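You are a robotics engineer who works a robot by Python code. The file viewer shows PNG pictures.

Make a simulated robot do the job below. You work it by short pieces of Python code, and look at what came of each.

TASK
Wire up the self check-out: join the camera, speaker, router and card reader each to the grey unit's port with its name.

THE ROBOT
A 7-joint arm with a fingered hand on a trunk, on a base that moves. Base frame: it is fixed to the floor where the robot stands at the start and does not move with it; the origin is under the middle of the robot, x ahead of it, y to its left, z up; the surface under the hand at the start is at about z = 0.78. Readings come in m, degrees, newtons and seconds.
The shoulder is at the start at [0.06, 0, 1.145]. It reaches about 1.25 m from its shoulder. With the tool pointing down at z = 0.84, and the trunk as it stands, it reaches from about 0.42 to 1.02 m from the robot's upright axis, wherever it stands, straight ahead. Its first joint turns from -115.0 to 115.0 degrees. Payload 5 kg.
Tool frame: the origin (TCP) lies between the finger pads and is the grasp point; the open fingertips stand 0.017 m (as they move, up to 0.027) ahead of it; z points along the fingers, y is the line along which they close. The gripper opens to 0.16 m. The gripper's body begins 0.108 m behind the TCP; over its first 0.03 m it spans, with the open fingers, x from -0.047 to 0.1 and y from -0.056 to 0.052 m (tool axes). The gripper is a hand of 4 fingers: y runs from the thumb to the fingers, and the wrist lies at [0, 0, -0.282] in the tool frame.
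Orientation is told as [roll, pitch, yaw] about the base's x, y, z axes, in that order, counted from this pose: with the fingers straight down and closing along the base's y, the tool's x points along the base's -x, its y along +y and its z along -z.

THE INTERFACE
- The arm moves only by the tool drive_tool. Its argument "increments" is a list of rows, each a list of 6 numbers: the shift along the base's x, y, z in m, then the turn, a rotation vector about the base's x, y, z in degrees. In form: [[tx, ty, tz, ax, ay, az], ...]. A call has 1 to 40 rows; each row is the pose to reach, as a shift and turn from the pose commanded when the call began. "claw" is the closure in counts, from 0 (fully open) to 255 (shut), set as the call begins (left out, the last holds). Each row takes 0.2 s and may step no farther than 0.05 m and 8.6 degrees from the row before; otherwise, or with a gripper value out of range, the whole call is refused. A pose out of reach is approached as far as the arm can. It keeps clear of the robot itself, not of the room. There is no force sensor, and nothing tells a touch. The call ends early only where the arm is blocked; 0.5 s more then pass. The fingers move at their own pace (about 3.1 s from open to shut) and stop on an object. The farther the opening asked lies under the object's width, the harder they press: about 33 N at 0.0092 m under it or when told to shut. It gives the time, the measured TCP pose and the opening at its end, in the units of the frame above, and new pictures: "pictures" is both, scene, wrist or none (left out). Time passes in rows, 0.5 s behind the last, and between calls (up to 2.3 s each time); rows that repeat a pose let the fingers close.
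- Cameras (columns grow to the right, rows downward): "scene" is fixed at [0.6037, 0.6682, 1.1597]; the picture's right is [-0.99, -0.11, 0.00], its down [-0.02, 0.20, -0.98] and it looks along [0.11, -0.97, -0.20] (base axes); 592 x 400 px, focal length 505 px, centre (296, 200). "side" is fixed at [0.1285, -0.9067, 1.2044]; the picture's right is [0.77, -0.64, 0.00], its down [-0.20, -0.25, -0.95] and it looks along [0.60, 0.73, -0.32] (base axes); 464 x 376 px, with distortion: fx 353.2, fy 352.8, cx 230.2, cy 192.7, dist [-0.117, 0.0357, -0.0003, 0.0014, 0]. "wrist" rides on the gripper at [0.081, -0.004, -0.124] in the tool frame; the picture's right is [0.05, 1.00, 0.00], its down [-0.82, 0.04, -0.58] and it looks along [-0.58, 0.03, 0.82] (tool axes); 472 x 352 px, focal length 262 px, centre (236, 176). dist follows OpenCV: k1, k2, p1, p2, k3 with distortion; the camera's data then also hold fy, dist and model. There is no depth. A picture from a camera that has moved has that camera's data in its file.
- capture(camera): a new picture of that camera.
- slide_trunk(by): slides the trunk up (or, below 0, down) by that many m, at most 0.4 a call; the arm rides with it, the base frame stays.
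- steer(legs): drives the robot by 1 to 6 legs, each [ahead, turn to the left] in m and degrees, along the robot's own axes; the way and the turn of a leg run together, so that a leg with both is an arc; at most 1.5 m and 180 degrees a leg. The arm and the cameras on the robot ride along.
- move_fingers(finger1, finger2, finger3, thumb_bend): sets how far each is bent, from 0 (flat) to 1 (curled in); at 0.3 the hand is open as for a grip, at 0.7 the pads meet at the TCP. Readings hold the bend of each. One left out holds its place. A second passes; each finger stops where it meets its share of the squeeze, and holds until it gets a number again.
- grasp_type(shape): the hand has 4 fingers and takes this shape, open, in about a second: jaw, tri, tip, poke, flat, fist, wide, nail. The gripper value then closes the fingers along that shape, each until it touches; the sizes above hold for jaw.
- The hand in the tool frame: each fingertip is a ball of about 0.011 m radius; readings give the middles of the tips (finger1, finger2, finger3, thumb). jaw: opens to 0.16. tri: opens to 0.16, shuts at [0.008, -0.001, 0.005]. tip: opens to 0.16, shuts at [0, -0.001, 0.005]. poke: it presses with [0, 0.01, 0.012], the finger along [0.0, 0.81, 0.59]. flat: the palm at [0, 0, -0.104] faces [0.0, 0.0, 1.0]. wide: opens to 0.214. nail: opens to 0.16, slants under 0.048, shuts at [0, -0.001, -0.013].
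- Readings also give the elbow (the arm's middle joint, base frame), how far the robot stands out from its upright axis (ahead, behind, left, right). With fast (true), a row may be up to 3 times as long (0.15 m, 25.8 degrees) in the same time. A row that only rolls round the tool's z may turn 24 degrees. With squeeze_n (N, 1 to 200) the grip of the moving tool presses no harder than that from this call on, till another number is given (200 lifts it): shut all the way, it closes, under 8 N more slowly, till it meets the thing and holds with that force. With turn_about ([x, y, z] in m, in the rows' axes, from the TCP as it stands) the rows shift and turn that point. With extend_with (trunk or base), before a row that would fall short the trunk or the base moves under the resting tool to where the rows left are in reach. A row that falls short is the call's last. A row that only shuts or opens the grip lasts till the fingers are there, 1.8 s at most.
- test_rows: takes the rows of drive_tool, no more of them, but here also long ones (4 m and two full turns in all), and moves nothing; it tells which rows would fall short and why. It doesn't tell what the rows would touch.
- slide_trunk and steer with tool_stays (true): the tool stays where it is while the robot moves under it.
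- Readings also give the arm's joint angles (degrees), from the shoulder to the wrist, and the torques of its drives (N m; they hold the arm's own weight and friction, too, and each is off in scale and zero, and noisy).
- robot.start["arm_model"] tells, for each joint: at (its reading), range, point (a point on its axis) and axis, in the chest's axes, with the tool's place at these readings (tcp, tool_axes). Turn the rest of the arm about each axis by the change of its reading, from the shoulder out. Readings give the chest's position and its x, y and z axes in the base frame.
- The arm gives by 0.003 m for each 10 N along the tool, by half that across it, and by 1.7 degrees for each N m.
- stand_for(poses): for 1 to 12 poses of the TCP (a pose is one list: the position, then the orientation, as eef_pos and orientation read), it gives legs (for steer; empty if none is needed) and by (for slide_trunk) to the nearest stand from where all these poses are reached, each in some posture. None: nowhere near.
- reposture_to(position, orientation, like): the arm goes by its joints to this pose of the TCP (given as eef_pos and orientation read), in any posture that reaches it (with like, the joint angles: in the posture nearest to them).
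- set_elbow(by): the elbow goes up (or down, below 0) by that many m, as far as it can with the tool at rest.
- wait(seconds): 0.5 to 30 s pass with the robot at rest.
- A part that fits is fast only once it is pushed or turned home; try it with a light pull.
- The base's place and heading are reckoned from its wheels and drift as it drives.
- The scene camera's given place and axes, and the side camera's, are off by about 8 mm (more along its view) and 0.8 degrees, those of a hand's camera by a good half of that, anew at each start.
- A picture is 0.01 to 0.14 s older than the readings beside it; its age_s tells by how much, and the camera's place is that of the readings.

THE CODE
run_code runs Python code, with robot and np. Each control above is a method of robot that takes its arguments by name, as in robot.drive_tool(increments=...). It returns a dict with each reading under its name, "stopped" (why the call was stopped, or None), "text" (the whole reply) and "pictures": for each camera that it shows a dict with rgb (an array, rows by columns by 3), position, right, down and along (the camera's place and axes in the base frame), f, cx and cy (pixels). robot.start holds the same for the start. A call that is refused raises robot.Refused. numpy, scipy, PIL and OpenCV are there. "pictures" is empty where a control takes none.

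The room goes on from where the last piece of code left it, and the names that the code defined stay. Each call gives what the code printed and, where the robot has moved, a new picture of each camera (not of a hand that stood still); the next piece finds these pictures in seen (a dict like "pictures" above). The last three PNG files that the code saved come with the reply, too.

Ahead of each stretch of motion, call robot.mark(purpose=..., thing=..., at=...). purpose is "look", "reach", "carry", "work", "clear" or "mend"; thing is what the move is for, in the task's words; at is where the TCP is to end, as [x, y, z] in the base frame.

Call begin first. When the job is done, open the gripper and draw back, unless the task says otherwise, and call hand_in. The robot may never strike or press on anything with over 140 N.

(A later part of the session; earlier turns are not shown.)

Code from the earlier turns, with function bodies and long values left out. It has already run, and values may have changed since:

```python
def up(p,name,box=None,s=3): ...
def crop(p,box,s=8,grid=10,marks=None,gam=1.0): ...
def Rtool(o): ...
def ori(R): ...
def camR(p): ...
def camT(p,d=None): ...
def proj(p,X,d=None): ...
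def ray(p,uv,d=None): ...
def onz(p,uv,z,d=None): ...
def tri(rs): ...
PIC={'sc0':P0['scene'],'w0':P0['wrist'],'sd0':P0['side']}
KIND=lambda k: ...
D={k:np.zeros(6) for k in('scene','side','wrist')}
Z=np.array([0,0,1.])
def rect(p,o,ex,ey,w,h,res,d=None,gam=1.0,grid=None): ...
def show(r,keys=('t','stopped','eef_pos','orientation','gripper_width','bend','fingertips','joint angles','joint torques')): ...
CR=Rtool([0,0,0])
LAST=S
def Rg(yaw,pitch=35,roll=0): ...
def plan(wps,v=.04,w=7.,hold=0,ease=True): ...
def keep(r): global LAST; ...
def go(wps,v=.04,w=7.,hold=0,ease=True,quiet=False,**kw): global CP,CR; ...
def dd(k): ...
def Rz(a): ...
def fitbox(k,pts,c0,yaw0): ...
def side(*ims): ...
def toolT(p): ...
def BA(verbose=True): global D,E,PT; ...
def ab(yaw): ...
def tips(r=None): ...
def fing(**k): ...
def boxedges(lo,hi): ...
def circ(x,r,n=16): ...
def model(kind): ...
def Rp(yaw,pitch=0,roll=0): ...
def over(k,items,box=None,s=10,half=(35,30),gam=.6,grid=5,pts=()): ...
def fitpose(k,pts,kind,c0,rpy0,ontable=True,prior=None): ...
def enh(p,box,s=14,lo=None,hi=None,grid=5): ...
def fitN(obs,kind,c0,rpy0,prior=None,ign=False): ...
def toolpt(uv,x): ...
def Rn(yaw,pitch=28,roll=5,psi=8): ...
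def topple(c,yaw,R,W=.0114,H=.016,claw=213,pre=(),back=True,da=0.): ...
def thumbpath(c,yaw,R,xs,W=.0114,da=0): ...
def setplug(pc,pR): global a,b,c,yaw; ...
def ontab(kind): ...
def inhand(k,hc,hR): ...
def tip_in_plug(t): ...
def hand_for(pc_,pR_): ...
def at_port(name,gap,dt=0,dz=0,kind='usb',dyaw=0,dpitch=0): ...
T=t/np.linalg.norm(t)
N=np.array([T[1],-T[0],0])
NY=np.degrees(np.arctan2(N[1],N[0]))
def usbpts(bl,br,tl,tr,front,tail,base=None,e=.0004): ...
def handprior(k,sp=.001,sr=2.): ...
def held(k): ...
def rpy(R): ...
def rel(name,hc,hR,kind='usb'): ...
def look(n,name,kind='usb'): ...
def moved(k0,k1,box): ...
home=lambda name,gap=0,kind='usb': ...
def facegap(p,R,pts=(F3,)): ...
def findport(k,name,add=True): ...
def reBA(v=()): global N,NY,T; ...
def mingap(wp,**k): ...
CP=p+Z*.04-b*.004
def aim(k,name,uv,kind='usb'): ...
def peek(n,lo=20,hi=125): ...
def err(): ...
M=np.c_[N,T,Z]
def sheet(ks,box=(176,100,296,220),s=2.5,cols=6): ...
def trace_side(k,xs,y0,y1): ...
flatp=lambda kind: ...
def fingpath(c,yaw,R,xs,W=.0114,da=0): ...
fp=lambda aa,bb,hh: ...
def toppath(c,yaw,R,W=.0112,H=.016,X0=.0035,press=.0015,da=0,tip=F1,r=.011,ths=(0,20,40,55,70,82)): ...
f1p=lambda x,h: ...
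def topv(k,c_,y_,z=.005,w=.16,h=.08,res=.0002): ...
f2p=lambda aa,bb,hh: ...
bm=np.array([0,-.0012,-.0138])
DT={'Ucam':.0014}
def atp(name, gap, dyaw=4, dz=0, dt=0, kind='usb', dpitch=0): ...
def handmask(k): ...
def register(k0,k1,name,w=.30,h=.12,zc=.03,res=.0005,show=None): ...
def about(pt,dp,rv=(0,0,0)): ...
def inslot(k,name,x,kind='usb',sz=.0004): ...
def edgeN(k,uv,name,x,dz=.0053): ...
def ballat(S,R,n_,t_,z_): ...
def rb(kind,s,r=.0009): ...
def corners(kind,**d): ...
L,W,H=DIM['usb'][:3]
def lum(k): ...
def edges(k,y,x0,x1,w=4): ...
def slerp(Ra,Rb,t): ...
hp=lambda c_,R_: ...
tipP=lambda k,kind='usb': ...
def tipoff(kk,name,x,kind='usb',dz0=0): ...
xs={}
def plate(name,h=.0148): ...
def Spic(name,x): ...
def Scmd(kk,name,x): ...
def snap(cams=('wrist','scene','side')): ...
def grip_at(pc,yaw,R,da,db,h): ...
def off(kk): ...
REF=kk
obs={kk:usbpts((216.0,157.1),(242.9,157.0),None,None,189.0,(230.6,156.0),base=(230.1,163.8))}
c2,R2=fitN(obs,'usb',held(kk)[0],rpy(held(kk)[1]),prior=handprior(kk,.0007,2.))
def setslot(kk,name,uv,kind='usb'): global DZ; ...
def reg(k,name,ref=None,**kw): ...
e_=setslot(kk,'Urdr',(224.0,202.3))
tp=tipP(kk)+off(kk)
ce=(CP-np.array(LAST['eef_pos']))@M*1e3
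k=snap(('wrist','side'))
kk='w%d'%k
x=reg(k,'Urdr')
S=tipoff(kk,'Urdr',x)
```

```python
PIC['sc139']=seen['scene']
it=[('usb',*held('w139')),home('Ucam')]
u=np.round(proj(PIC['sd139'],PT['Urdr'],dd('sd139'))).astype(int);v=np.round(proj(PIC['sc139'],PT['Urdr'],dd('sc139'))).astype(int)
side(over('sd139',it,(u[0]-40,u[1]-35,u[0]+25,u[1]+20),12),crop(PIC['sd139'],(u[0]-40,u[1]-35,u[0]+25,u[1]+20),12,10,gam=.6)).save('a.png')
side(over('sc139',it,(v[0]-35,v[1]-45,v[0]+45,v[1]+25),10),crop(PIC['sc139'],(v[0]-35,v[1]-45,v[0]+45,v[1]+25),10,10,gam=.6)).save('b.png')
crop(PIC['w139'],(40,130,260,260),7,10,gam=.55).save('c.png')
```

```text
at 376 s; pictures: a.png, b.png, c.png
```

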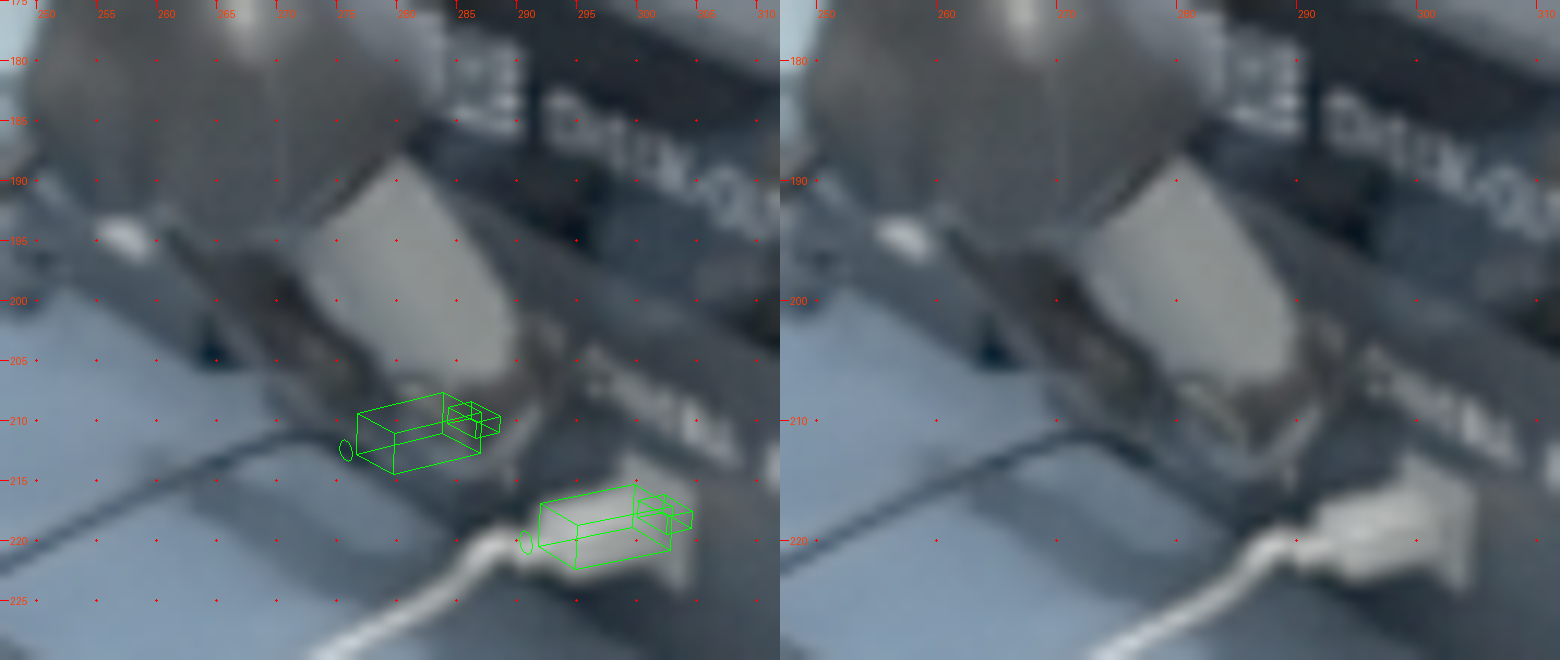

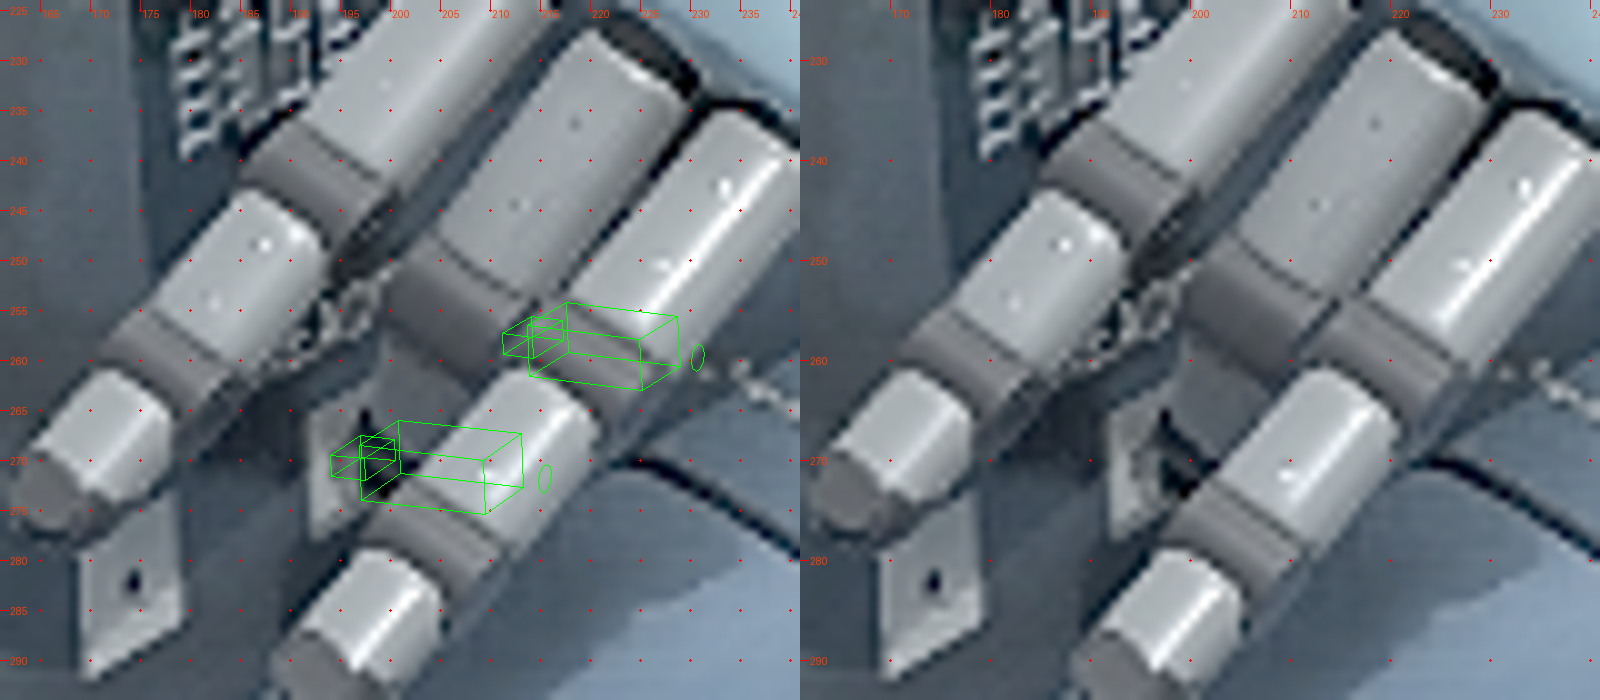

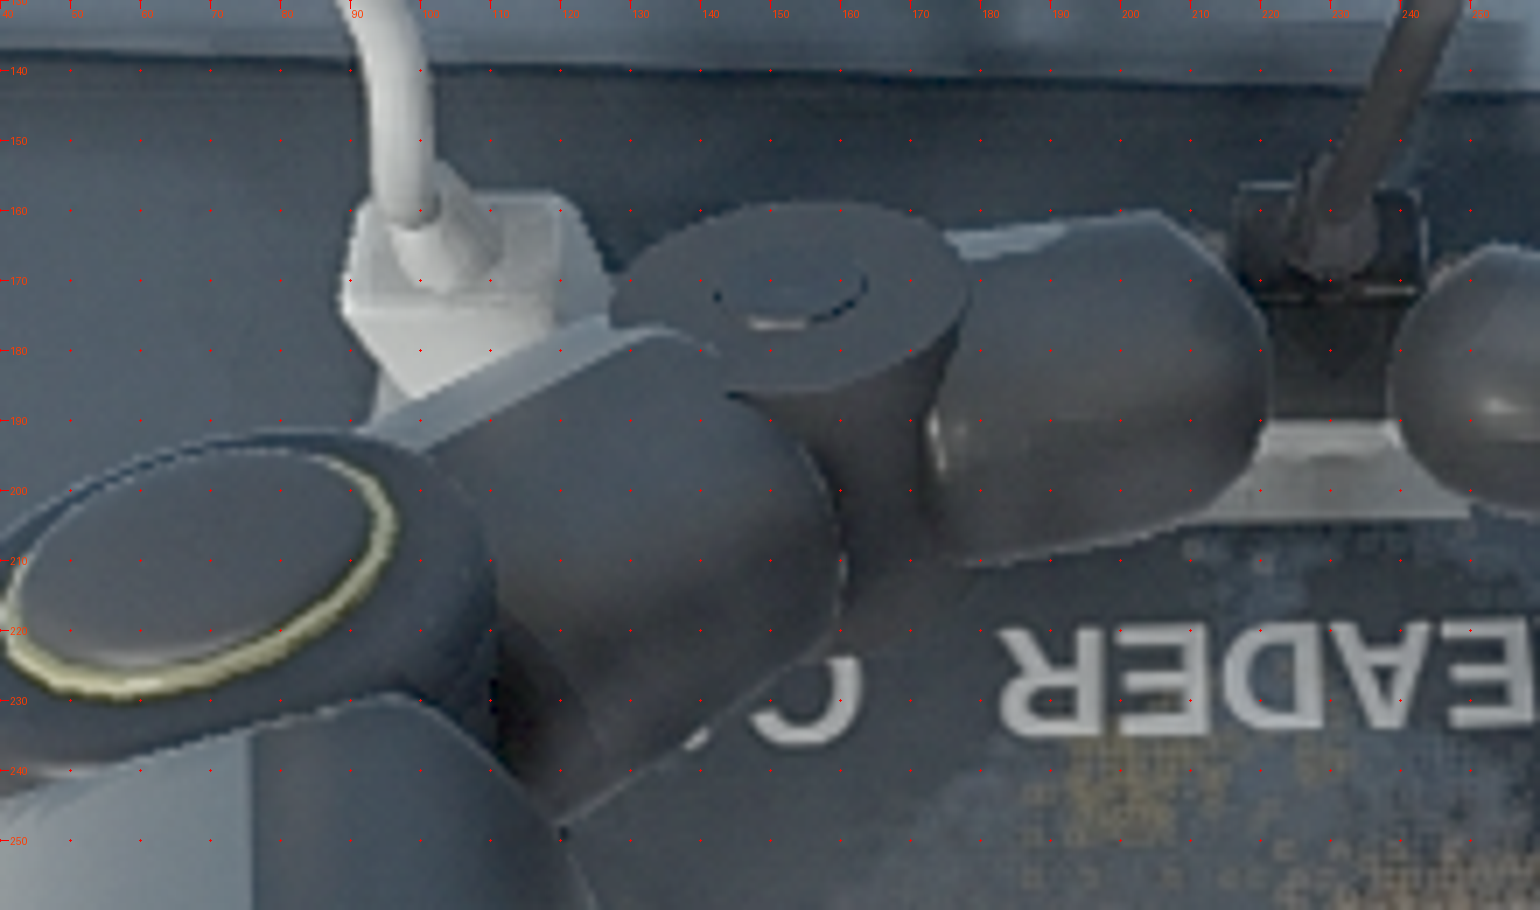

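```python
go([about(CP,(5,.3,.8))],v=.006,ease=False,hold=1);err()
k=snap();kk='w%d'%k
x=reg(k,'Urdr');S=tipoff(kk,'Urdr',x)
side(over(kk,[('usb',*held(kk))],(195,140,265,225),11,pts=[S]),enh(PIC[kk],(195,140,265,225),11,lo=0,hi=70)).save('a.png')
side(*[crop(PIC[k_],(v[0]-12,v[1]-15,v[0]+22,v[1]+15),22,2,gam=.6) for k_ in('sc139','sc%d'%k)]).save('b.png')
print(lum(kk)[180:209,229].round());print(facegap(np.array(LAST['eef_pos']),CR,(LAST['fingertips'][2],)))
```

```text
{'t': 377.0, 'stopped': None, 'eef_pos': [0.8803, -0.2401, 0.8245], 'orientation': [5.6, -30.5, -13.3], 'gripper_width': 0.1298, 'bend': [0.01, 0.73, 0.09, 0.59], 'fingertips': [[0.0302, 0.124, -0.0138], [-0.0003, 0.0151, -0.011], [-0.0302, 0.115, -0.0063], [0.0, -0.0177, -0.0132]], 'joint angles': [36.7, 54.8, 25.3, 93.9, -60.8, 9.3, -46.7], 'joint torques': [-0.29, -50.15, 2.95, -18.23, -0.57, -3.25, -0.36]}
rows 2 err mm [-2.5  0.1  2.6] deg [-0.02 -0.14 -0.12]
short by N,T,Z [ 2.4  0.6 -2.6]
snap 140
face shift T,Z,N mm, roll,yaw [ 2.23 -1.16  0.86  0.19  0.63] corr 0.88 16710
tip - slot N,T,Z [ 3.  -0.2  1.5]
[14. 14. 15. 18. 19. 18. 13. 17. 78. 81. 78. 77. 78. 77. 81. 82. 85. 87. 87. 92. 89. 25.  9. 16. 16. 17. 14. 18. 15.]
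[0.013]
at 377 s; pictures: scene, wrist, side, a.png, b.png
```

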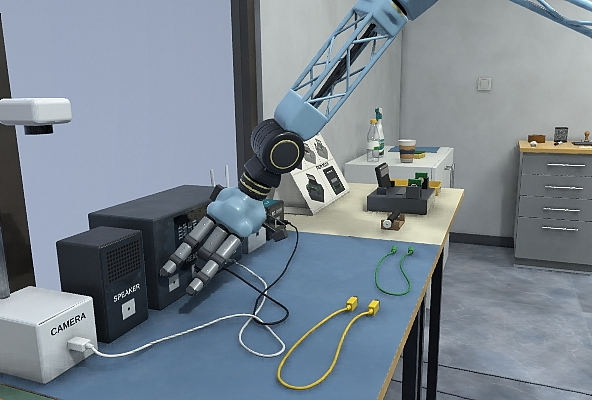

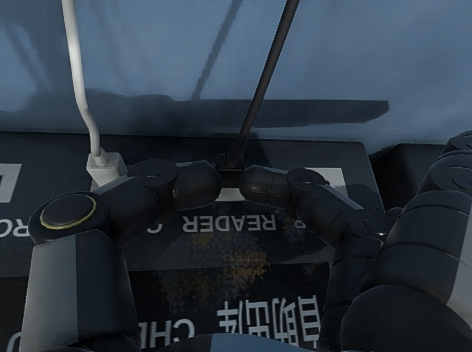

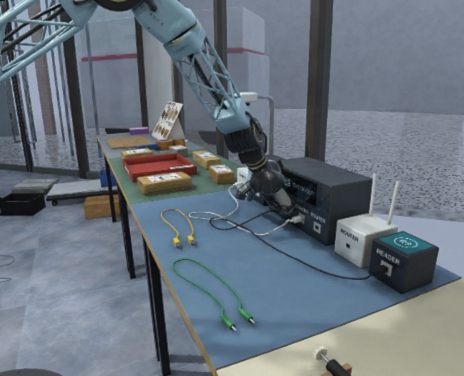

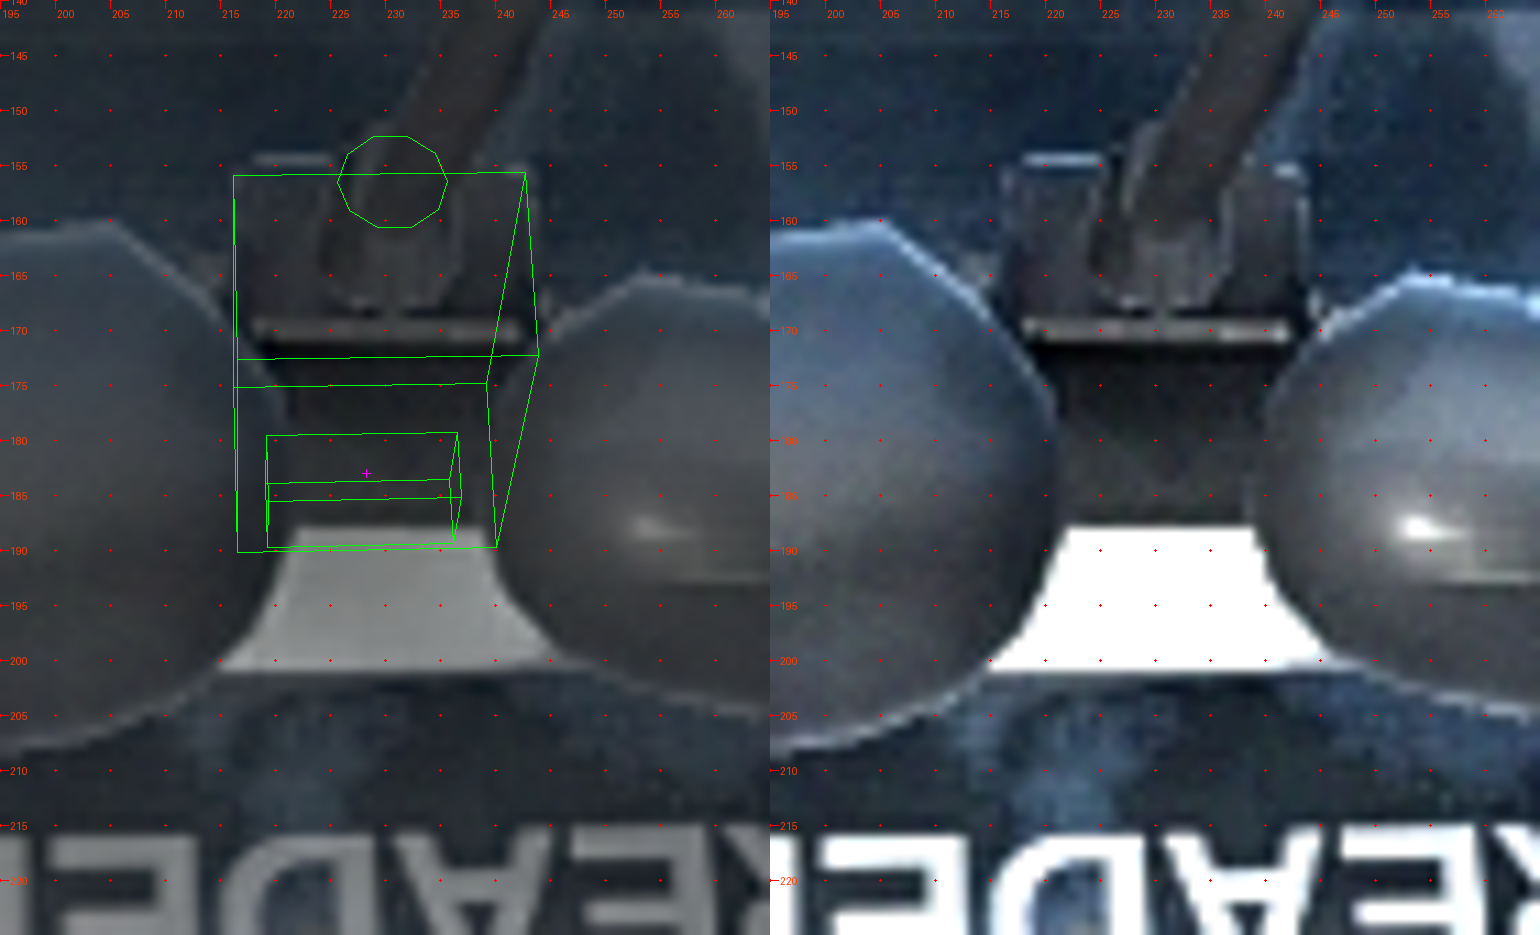

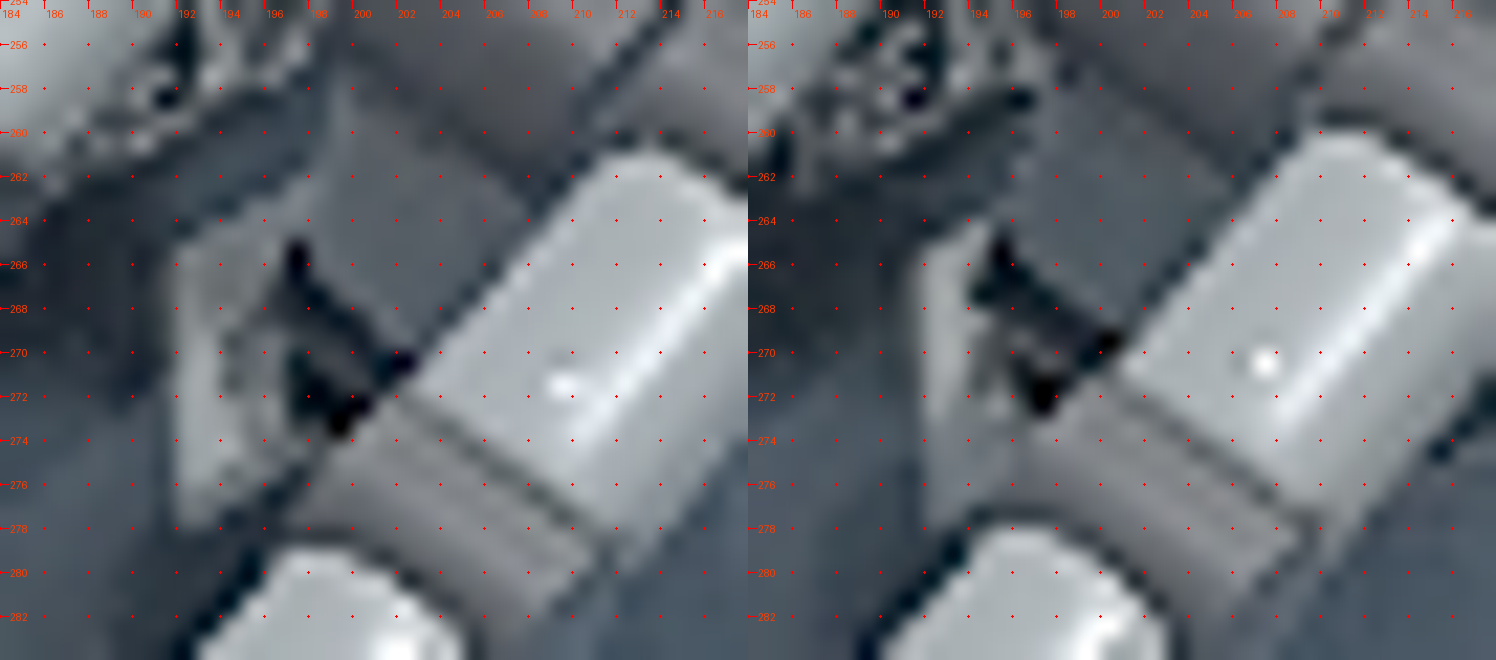

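```python
go([about(CP,(3.8,0,0),(0,0,1.5))],v=.006,ease=False,hold=1);err()
k=snap();kk='w%d'%k
x=reg(k,'Urdr');S=tipoff(kk,'Urdr',x)
side(over(kk,[('usb',*held(kk))],(195,140,265,225),11,pts=[S]),enh(PIC[kk],(195,140,265,225),11,lo=0,hi=70)).save('a.png')
side(*[crop(PIC[k_],(v[0]-12,v[1]-15,v[0]+22,v[1]+15),22,2,gam=.6) for k_ in('sc140','sc%d'%k)]).save('b.png')
print(lum(kk)[180:209,229].round());print(facegap(np.array(LAST['eef_pos']),CR,(LAST['fingertips'][2],)))
```

```text
{'t': 377.9, 'stopped': None, 'eef_pos': [0.8859, -0.2414, 0.8235], 'orientation': [5.6, -30.6, -11.8], 'gripper_width': 0.1297, 'bend': [0.01, 0.73, 0.09, 0.59], 'fingertips': [[0.0302, 0.124, -0.0138], [-0.0003, 0.0151, -0.011], [-0.0302, 0.115, -0.0063], [0.0, -0.0177, -0.0132]], 'joint angles': [38.6, 56.2, 28.2, 92.7, -60.8, 11.0, -49.8], 'joint torques': [0.07, -47.42, 4.32, -15.15, -0.19, -2.54, -0.56]}
rows 2 err mm [-0.5 -0.1  1.6] deg [-0.04 -0.24 -0.12]
short by N,T,Z [ 0.5  0.3 -1.6]
snap 141
face shift T,Z,N mm, roll,yaw [ 0.48 -0.37  0.61 -0.03  0.1 ] corr 0.82 15482
tip - slot N,T,Z [9.3 0.9 0.8]
[12. 12. 12. 14. 13. 11. 24. 29. 27. 26. 29. 28. 31. 38. 42. 54. 68. 99. 86. 26. 27. 28. 26. 27. 27. 28. 28. 30. 27.]
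[0.01]
at 378 s; pictures: scene, wrist, side, a.png, b.png
```

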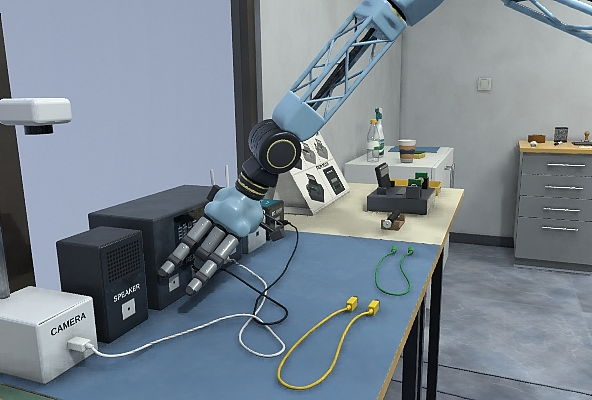

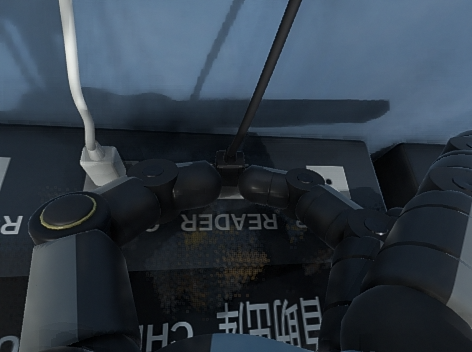

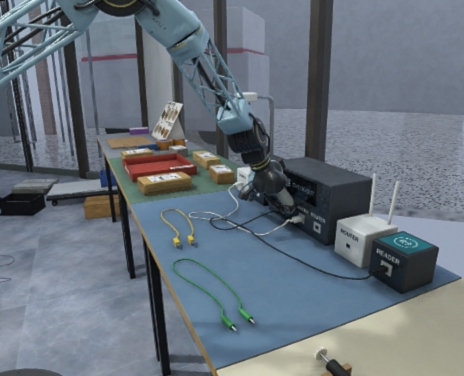

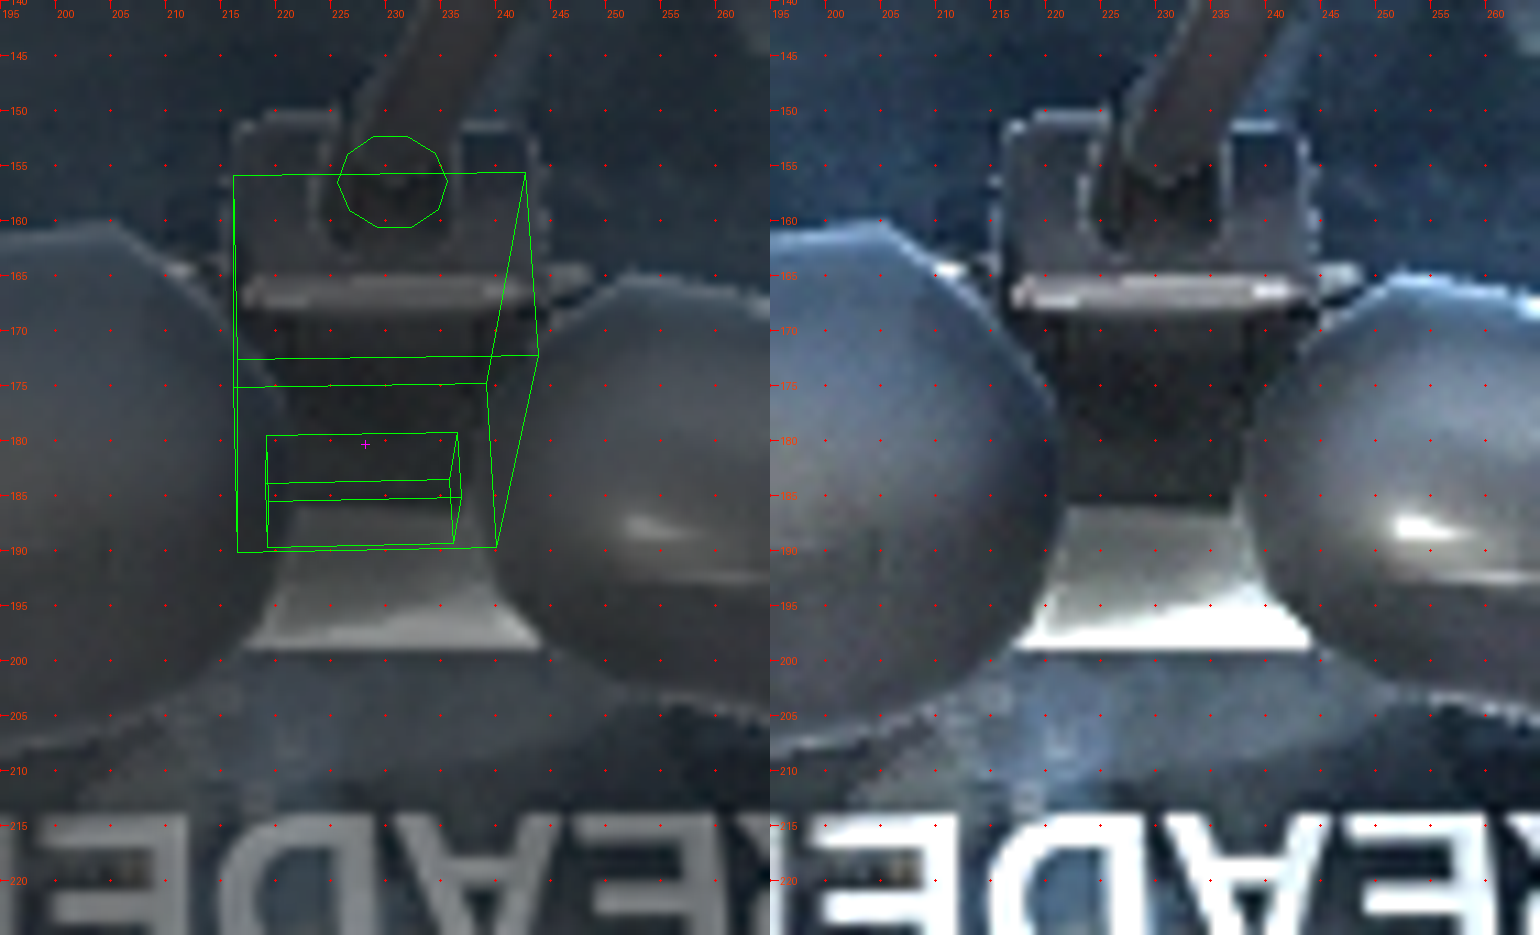

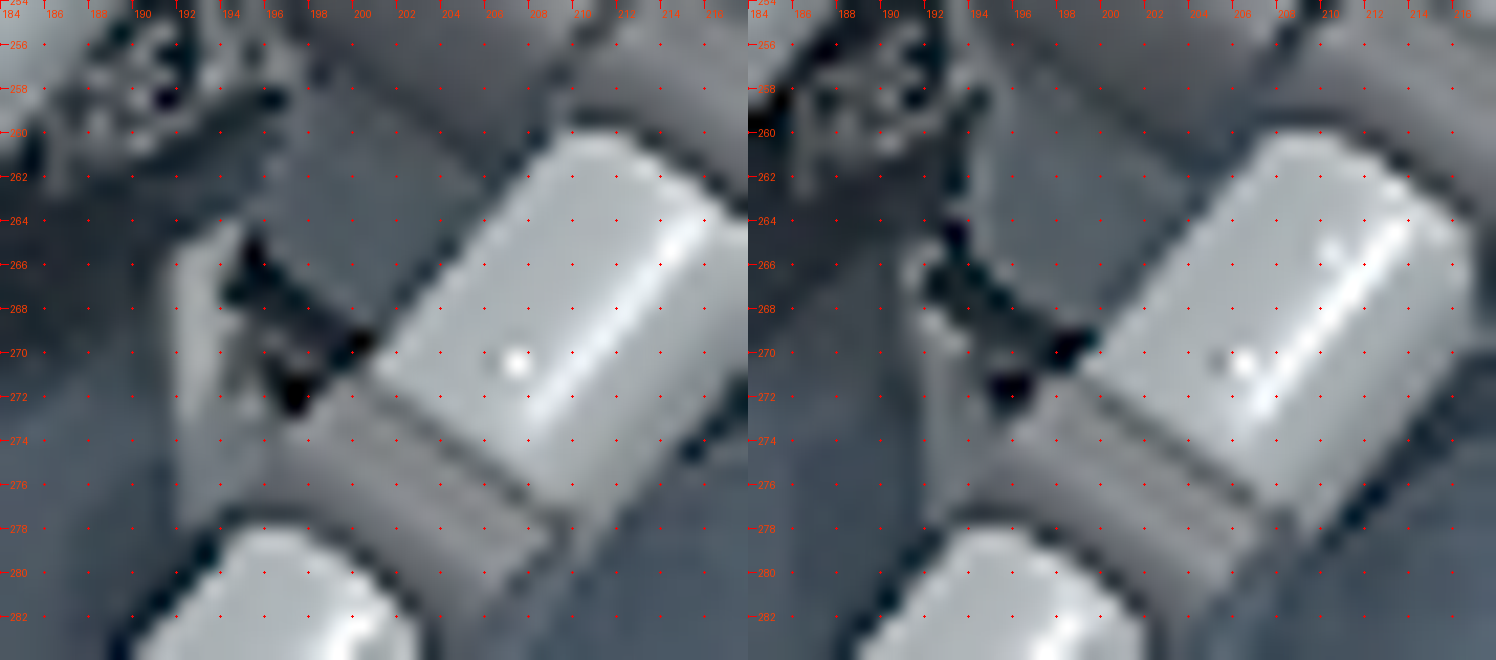

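```python
xs[REF]=np.array([0,DZ,0,0,0.])
Ss=np.array([Scmd(k_,'Urdr',xs[k_]) for k_ in('w136','w137','w138','w139','w140','w141')]);print(np.round((Ss-PT['Urdr'])@M*1e3,1));S=Ss.mean(0)
R=Rn(NY+2,33,3,0)
go([about(CP,(-1.5,0,.5))],claw=222,quiet=True)
now=(CP+CR@bm-S)@M*1e3;print(now)
go([ballat(S,CR,-38,now[1],now[2]),ballat(S,slerp(CR,R,.8),-48,-.5,11)],v=.009,hold=0);err()
k=snap();kk='w%d'%k
x=reg(k,'Urdr');Sp=Spic('Urdr',x)
side(over(kk,[('usb',Sp-N*L/2,Rp(NY))],(195,145,265,230),11),enh(PIC[kk],(195,145,265,230),11,lo=0,hi=70)).save('a.png')
side(*[crop(PIC[k_],(v[0]-12,v[1]-15,v[0]+22,v[1]+15),22,2,gam=.6) for k_ in('sc141','sc%d'%k)]).save('b.png')
```

```text
[[ 0.5  0.2  0.4]
 [ 1.1  1.2 -0.2]
 [ 1.2  1.   1. ]
 [ 1.2  1.1  0.8]
 [ 1.6  1.2  0.5]
 [ 1.   1.2  0.3]]
[-27.7167  -4.23    14.5391]
{'t': 380.4, 'stopped': None, 'eef_pos': [0.8678, -0.2327, 0.8184], 'orientation': [4.1, -32.3, -15.1], 'gripper_width': 0.0212, 'bend': [0.02, 0.7, 0.01, 0.55], 'fingertips': [[0.0294, 0.125, -0.014], [0.0007, 0.0221, -0.0119], [-0.0304, 0.1251, -0.0152], [0.0003, -0.0232, -0.0145]], 'joint angles': [23.9, 51.0, 8.2, 97.8, -59.7, -0.7, -36.8], 'joint torques': [0.06, -47.38, -3.19, -12.29, 0.07, -1.37, -0.33]}
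rows 4 err mm [ 0.9 -0.1 -0.7] deg [0.14 0.09 0.13]
short by N,T,Z [-0.9 -0.2  0.7]
snap 142
face shift T,Z,N mm, roll,yaw [ 0.91 -1.19  1.19 -0.07  0.1 ] corr 0.92 21210
at 380 s; pictures: scene, wrist, side, a.png, b.png
```

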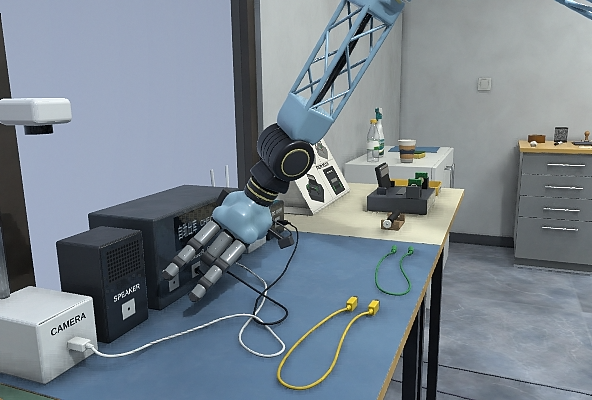

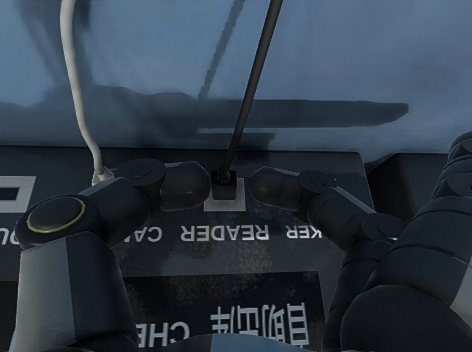

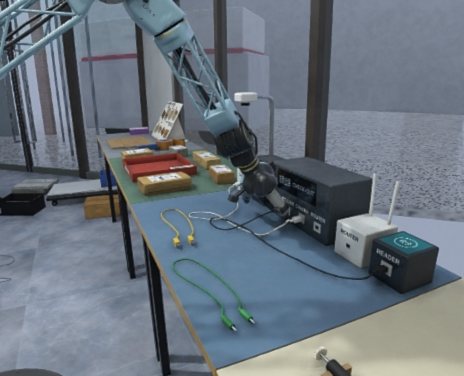

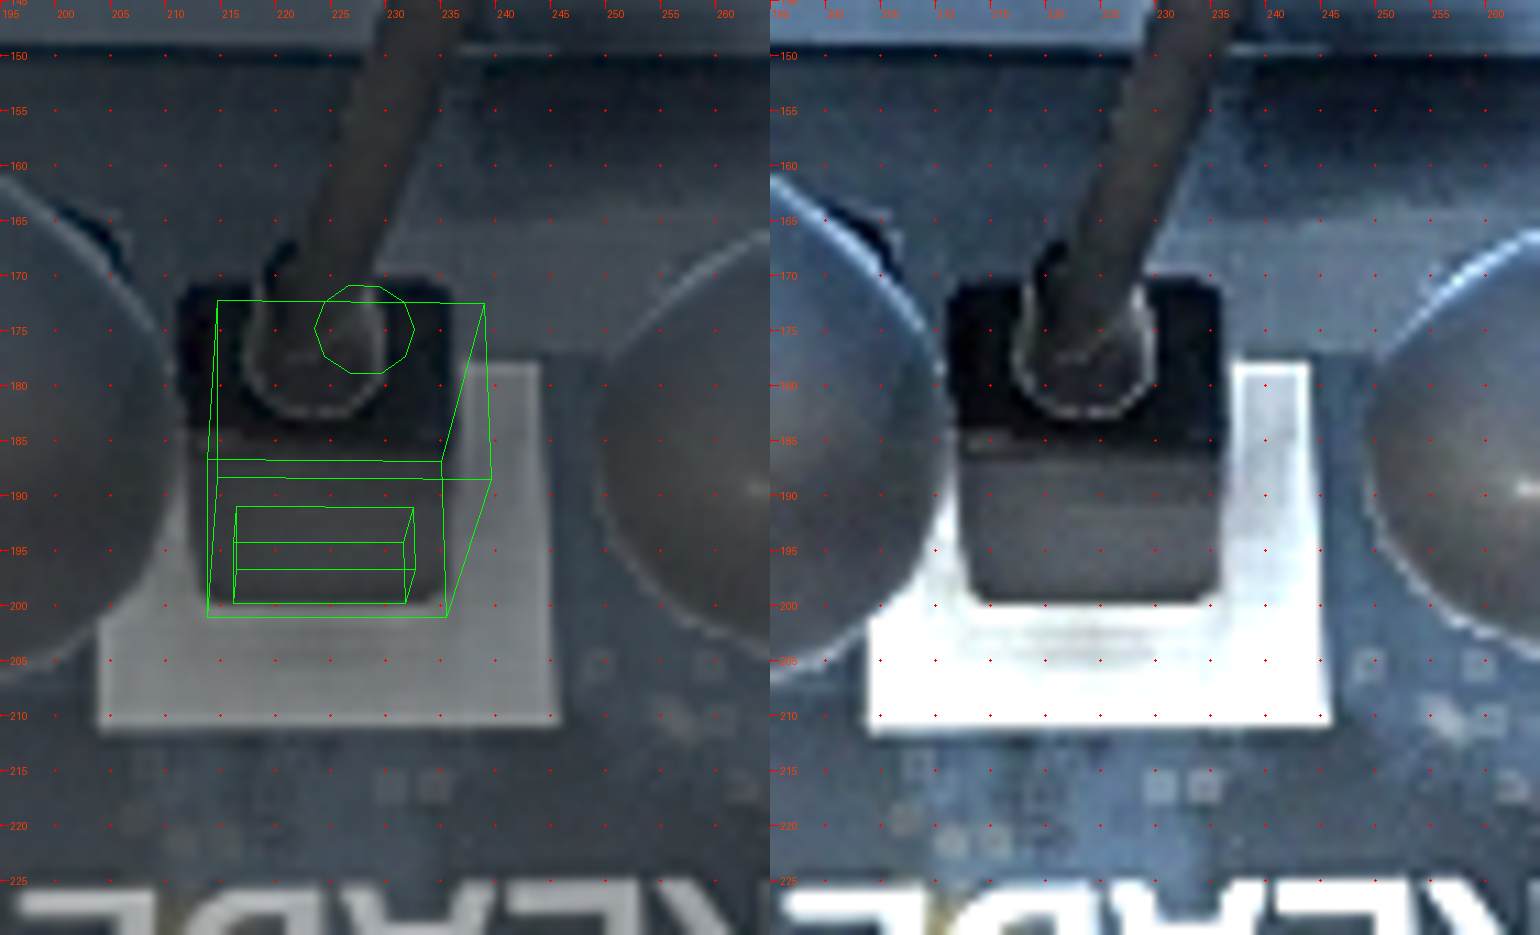

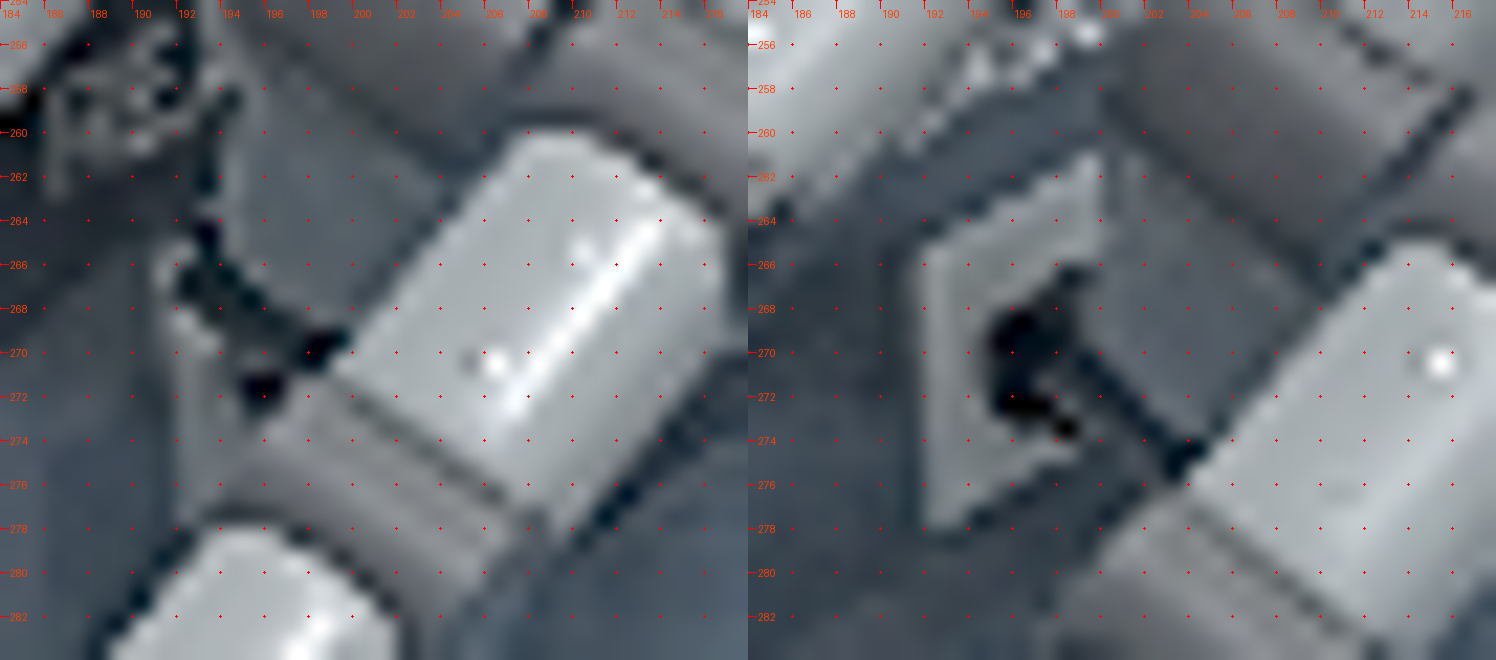

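```python
R=Rn(NY+3,33,1.5,0)
go([ballat(S,R,-47,-1.8,6.8)],claw=244,v=.005,hold=1,quiet=True)
go([ballat(S,R,-41,-1.2,6.2),ballat(S,R,-35,0,4.5)],v=.003,hold=1);err()
k=snap();kk='w%d'%k
x=reg(k,'Urdr');Sp=Spic('Urdr',x)
print('ball',(np.array(LAST['eef_pos'])+CR@bm-S)@M*1e3)
side(over(kk,[('usb',Sp-N*L/2,Rp(NY))],(195,145,265,230),11),enh(PIC[kk],(195,145,265,230),11,lo=0,hi=70)).save('a.png')
side(*[crop(PIC[k_],(v[0]-12,v[1]-15,v[0]+22,v[1]+15),22,2,gam=.6) for k_ in('sc142','sc%d'%k)]).save('b.png')
```

```text
{'t': 383.3, 'stopped': None, 'eef_pos': [0.8731, -0.2358, 0.8134], 'orientation': [1.7, -32.9, -14.4], 'gripper_width': 0.0076, 'bend': [0.01, 0.73, 0.01, 0.87], 'fingertips': [[0.0294, 0.125, -0.014], [0.0007, 0.0147, -0.0125], [-0.0299, 0.1248, -0.0162], [-0.0001, -0.0152, -0.0163]], 'joint angles': [18.9, 51.7, 2.2, 96.9, -58.0, -2.4, -35.8], 'joint torques': [-2.5, -53.16, -2.12, -23.29, 0.16, -4.29, -0.44]}
rows 7 err mm [-6.5  0.3  0.8] deg [-0.05  0.1  -0.39]
short by N,T,Z [ 6.3  1.5 -0.8]
snap 143
face shift T,Z,N mm, roll,yaw [ 0.56  0.42  0.14 -0.01  0.07] corr 0.89 22101
ball [-41.3116  -1.4815   5.3299]
at 383 s; pictures: scene, wrist, side, a.png, b.png
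```

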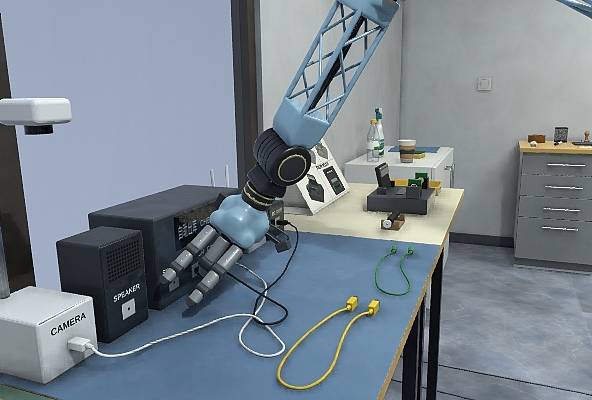

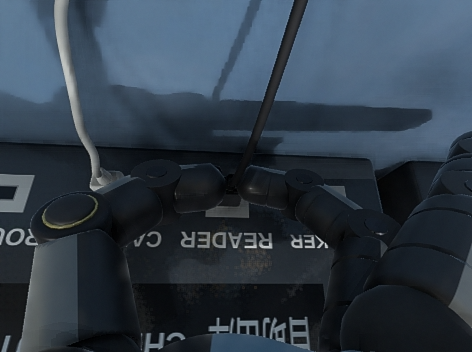

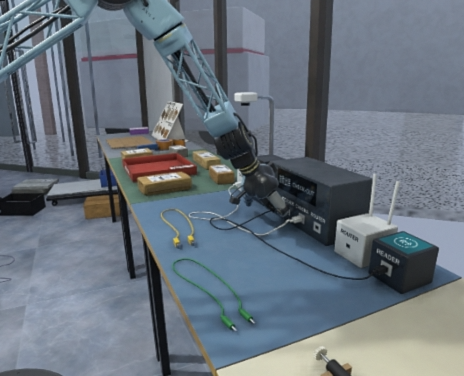

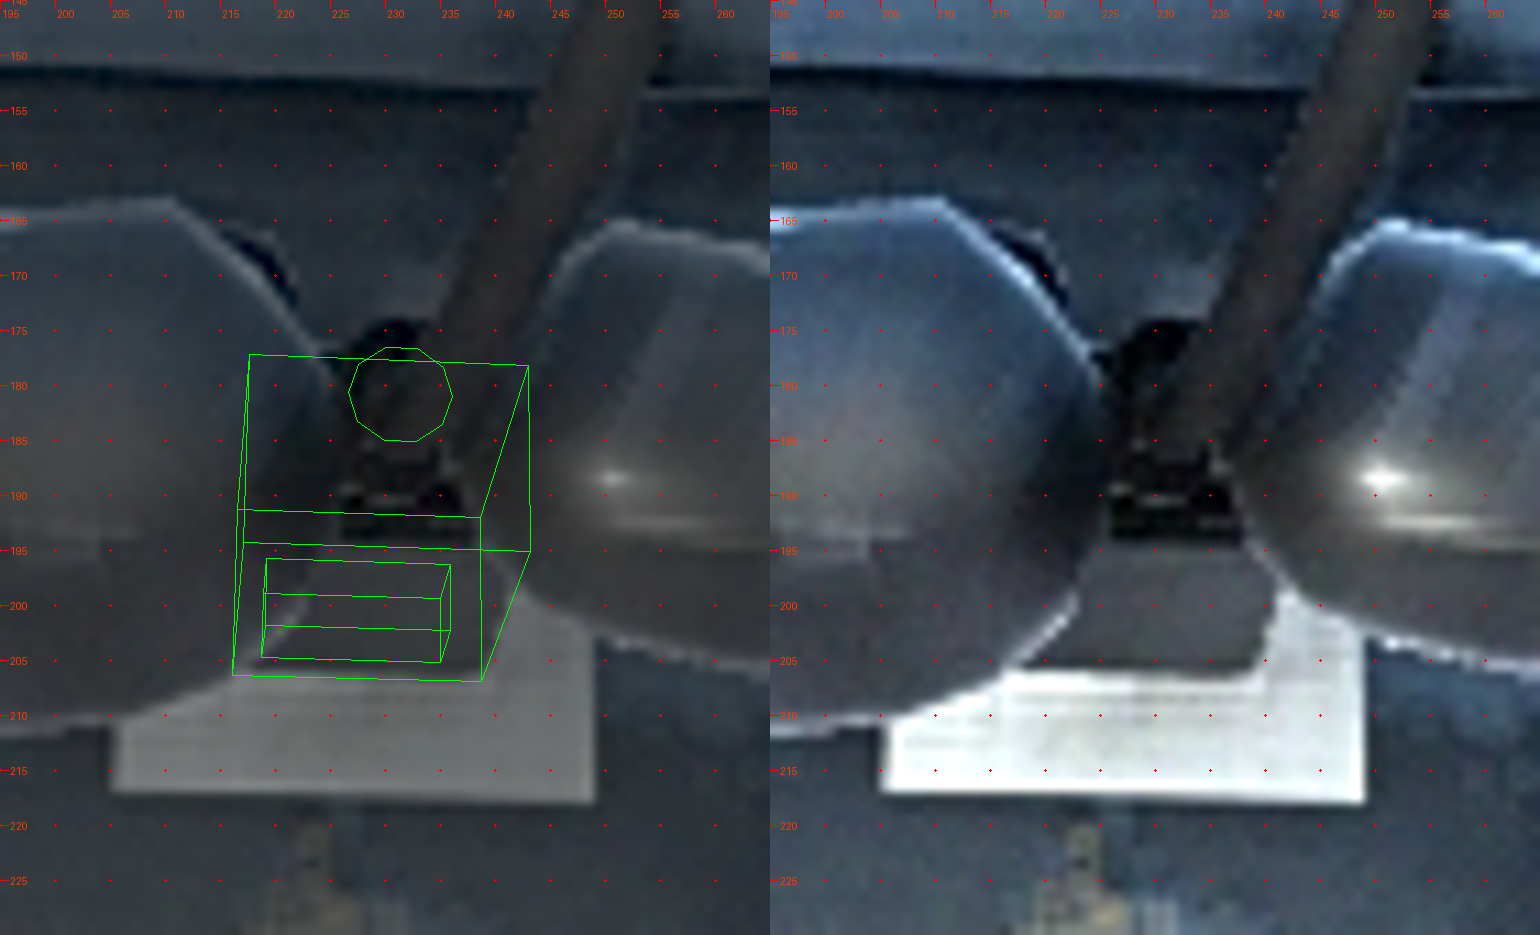

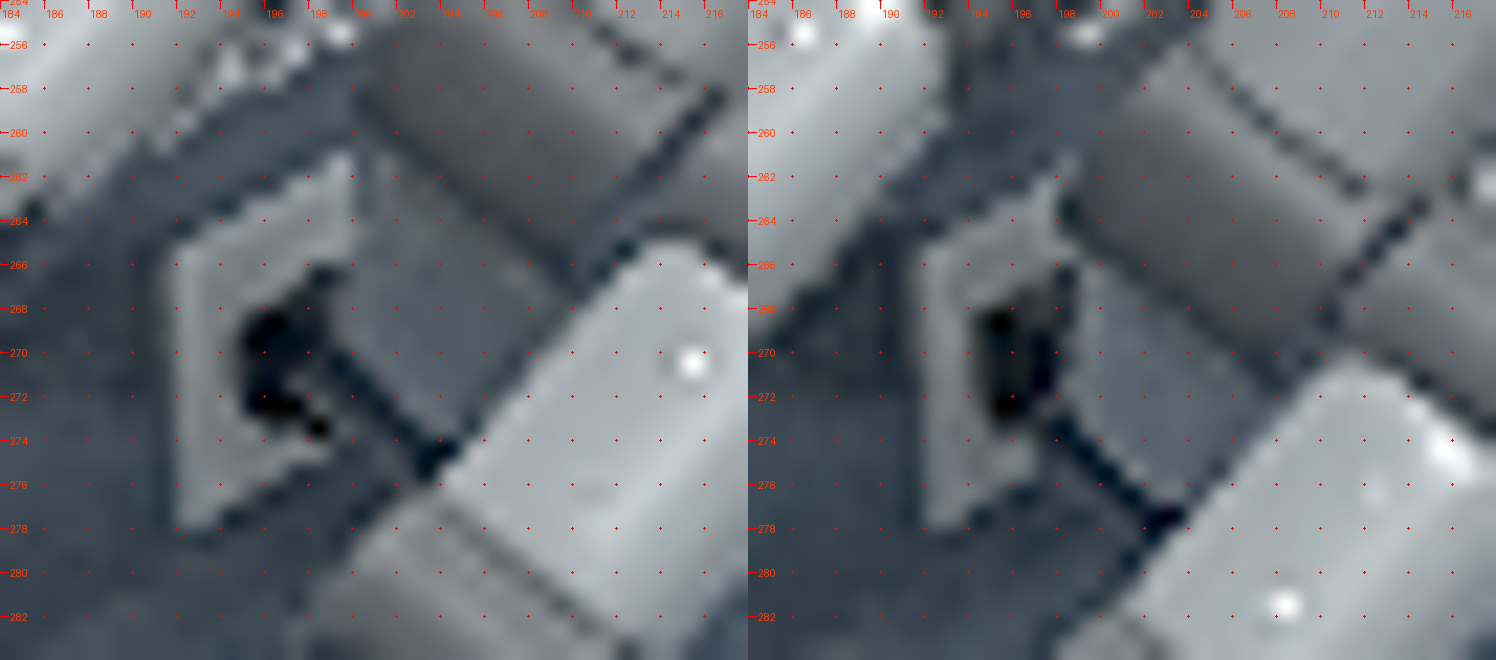

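```python
R8=Rn(NY+8,31,5,0)
robot.mark(purpose='work',thing='light pull on the black plug in the unit READER port',at=ballat(S,R8,-31,-1,13)[0].round(4).tolist())
go([ballat(S,R,-43,-.5,6.5)],claw=220,v=.008,quiet=True)
go([ballat(S,slerp(R,R8,.7),-38,-1,12),ballat(S,R8,-26,-1.4,13)],v=.008,w=4,quiet=True)
go([(CP,CR)],claw=255,squeeze_n=30,hold=1);err()
k0=snap(('wrist','scene'))
go([about(CP,(-4,0,0))],v=.002,hold=0);err()
k=snap(('wrist','scene'))
ims=[]
for k_ in(k0,k):
    kk='w%d'%k_;x=reg(k_,'Urdr');Sp=Spic('Urdr',x)
    ims.append(over(kk,[('usb',Sp-N*L/2,Rp(NY))],(195,140,265,225),11));print(lum(kk)[180:209,229].round())
side(*ims).save('a.png')
side(*[crop(PIC['sc%d'%k_],(v[0]-12,v[1]-15,v[0]+22,v[1]+15),22,2,gam=.6) for k_ in(k0,k)]).save('b.png')
```

```text
{'t': 387.3, 'stopped': None, 'eef_pos': [0.8882, -0.2396, 0.8218], 'orientation': [5.8, -30.7, -11.0], 'gripper_width': 0.0096, 'bend': [0.09, 0.73, 0.07, 0.58], 'fingertips': [[0.0299, 0.1176, -0.0089], [-0.0007, 0.0153, -0.012], [-0.0295, 0.1194, -0.0106], [0.0004, -0.0187, -0.0132]], 'joint angles': [40.0, 57.2, 30.4, 92.4, -64.3, 11.9, -48.3], 'joint torques': [1.78, -47.27, 1.19, -11.47, -0.15, -1.27, -0.54]}
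rows 2 err mm [ 0.7 -1.1  0.9] deg [0.01 0.17 0.06]
short by N,T,Z [-0.9  0.9 -0.9]
snap 144
{'t': 388.3, 'stopped': None, 'eef_pos': [0.8857, -0.2397, 0.8206], 'orientation': [5.7, -30.7, -11.1], 'gripper_width': 0.0074, 'bend': [0.14, 0.73, 0.13, 0.58], 'fingertips': [[0.0303, 0.1103, -0.0029], [0.0007, 0.0143, -0.0111], [-0.0304, 0.1123, -0.0038], [0.0002, -0.0183, -0.0132]], 'joint angles': [39.8, 56.9, 29.9, 92.8, -64.4, 11.4, -47.8], 'joint torques': [0.3, -46.02, 2.79, -9.3, 0.02, -0.62, -0.5]}
rows 2 err mm [ 2.  -2.3 -0.3] deg [-0.08  0.19 -0.09]
short by N,T,Z [-2.6  1.6  0.3]
snap 145
face shift T,Z,N mm, roll,yaw [ 1.5  -1.15  0.31  0.11  0.73] corr 0.83 16500
[12. 11. 12. 13. 14. 16. 13. 12. 12. 36. 38. 34. 34. 36. 42. 44. 47. 87. 87. 95. 96. 26. 23. 27. 28. 29. 28. 30. 28.]
face shift T,Z,N mm, roll,yaw [ 1.82 -0.63  1.66  0.06  0.32] corr 0.84 16375
[11. 12. 11. 13. 16. 16. 16. 14. 11. 47. 62. 64. 63. 72. 71. 81. 83. 87. 87. 91. 98. 93. 27. 23. 26. 27. 28. 26. 17.]
at 388 s; pictures: scene, wrist, side, a.png, b.png
```

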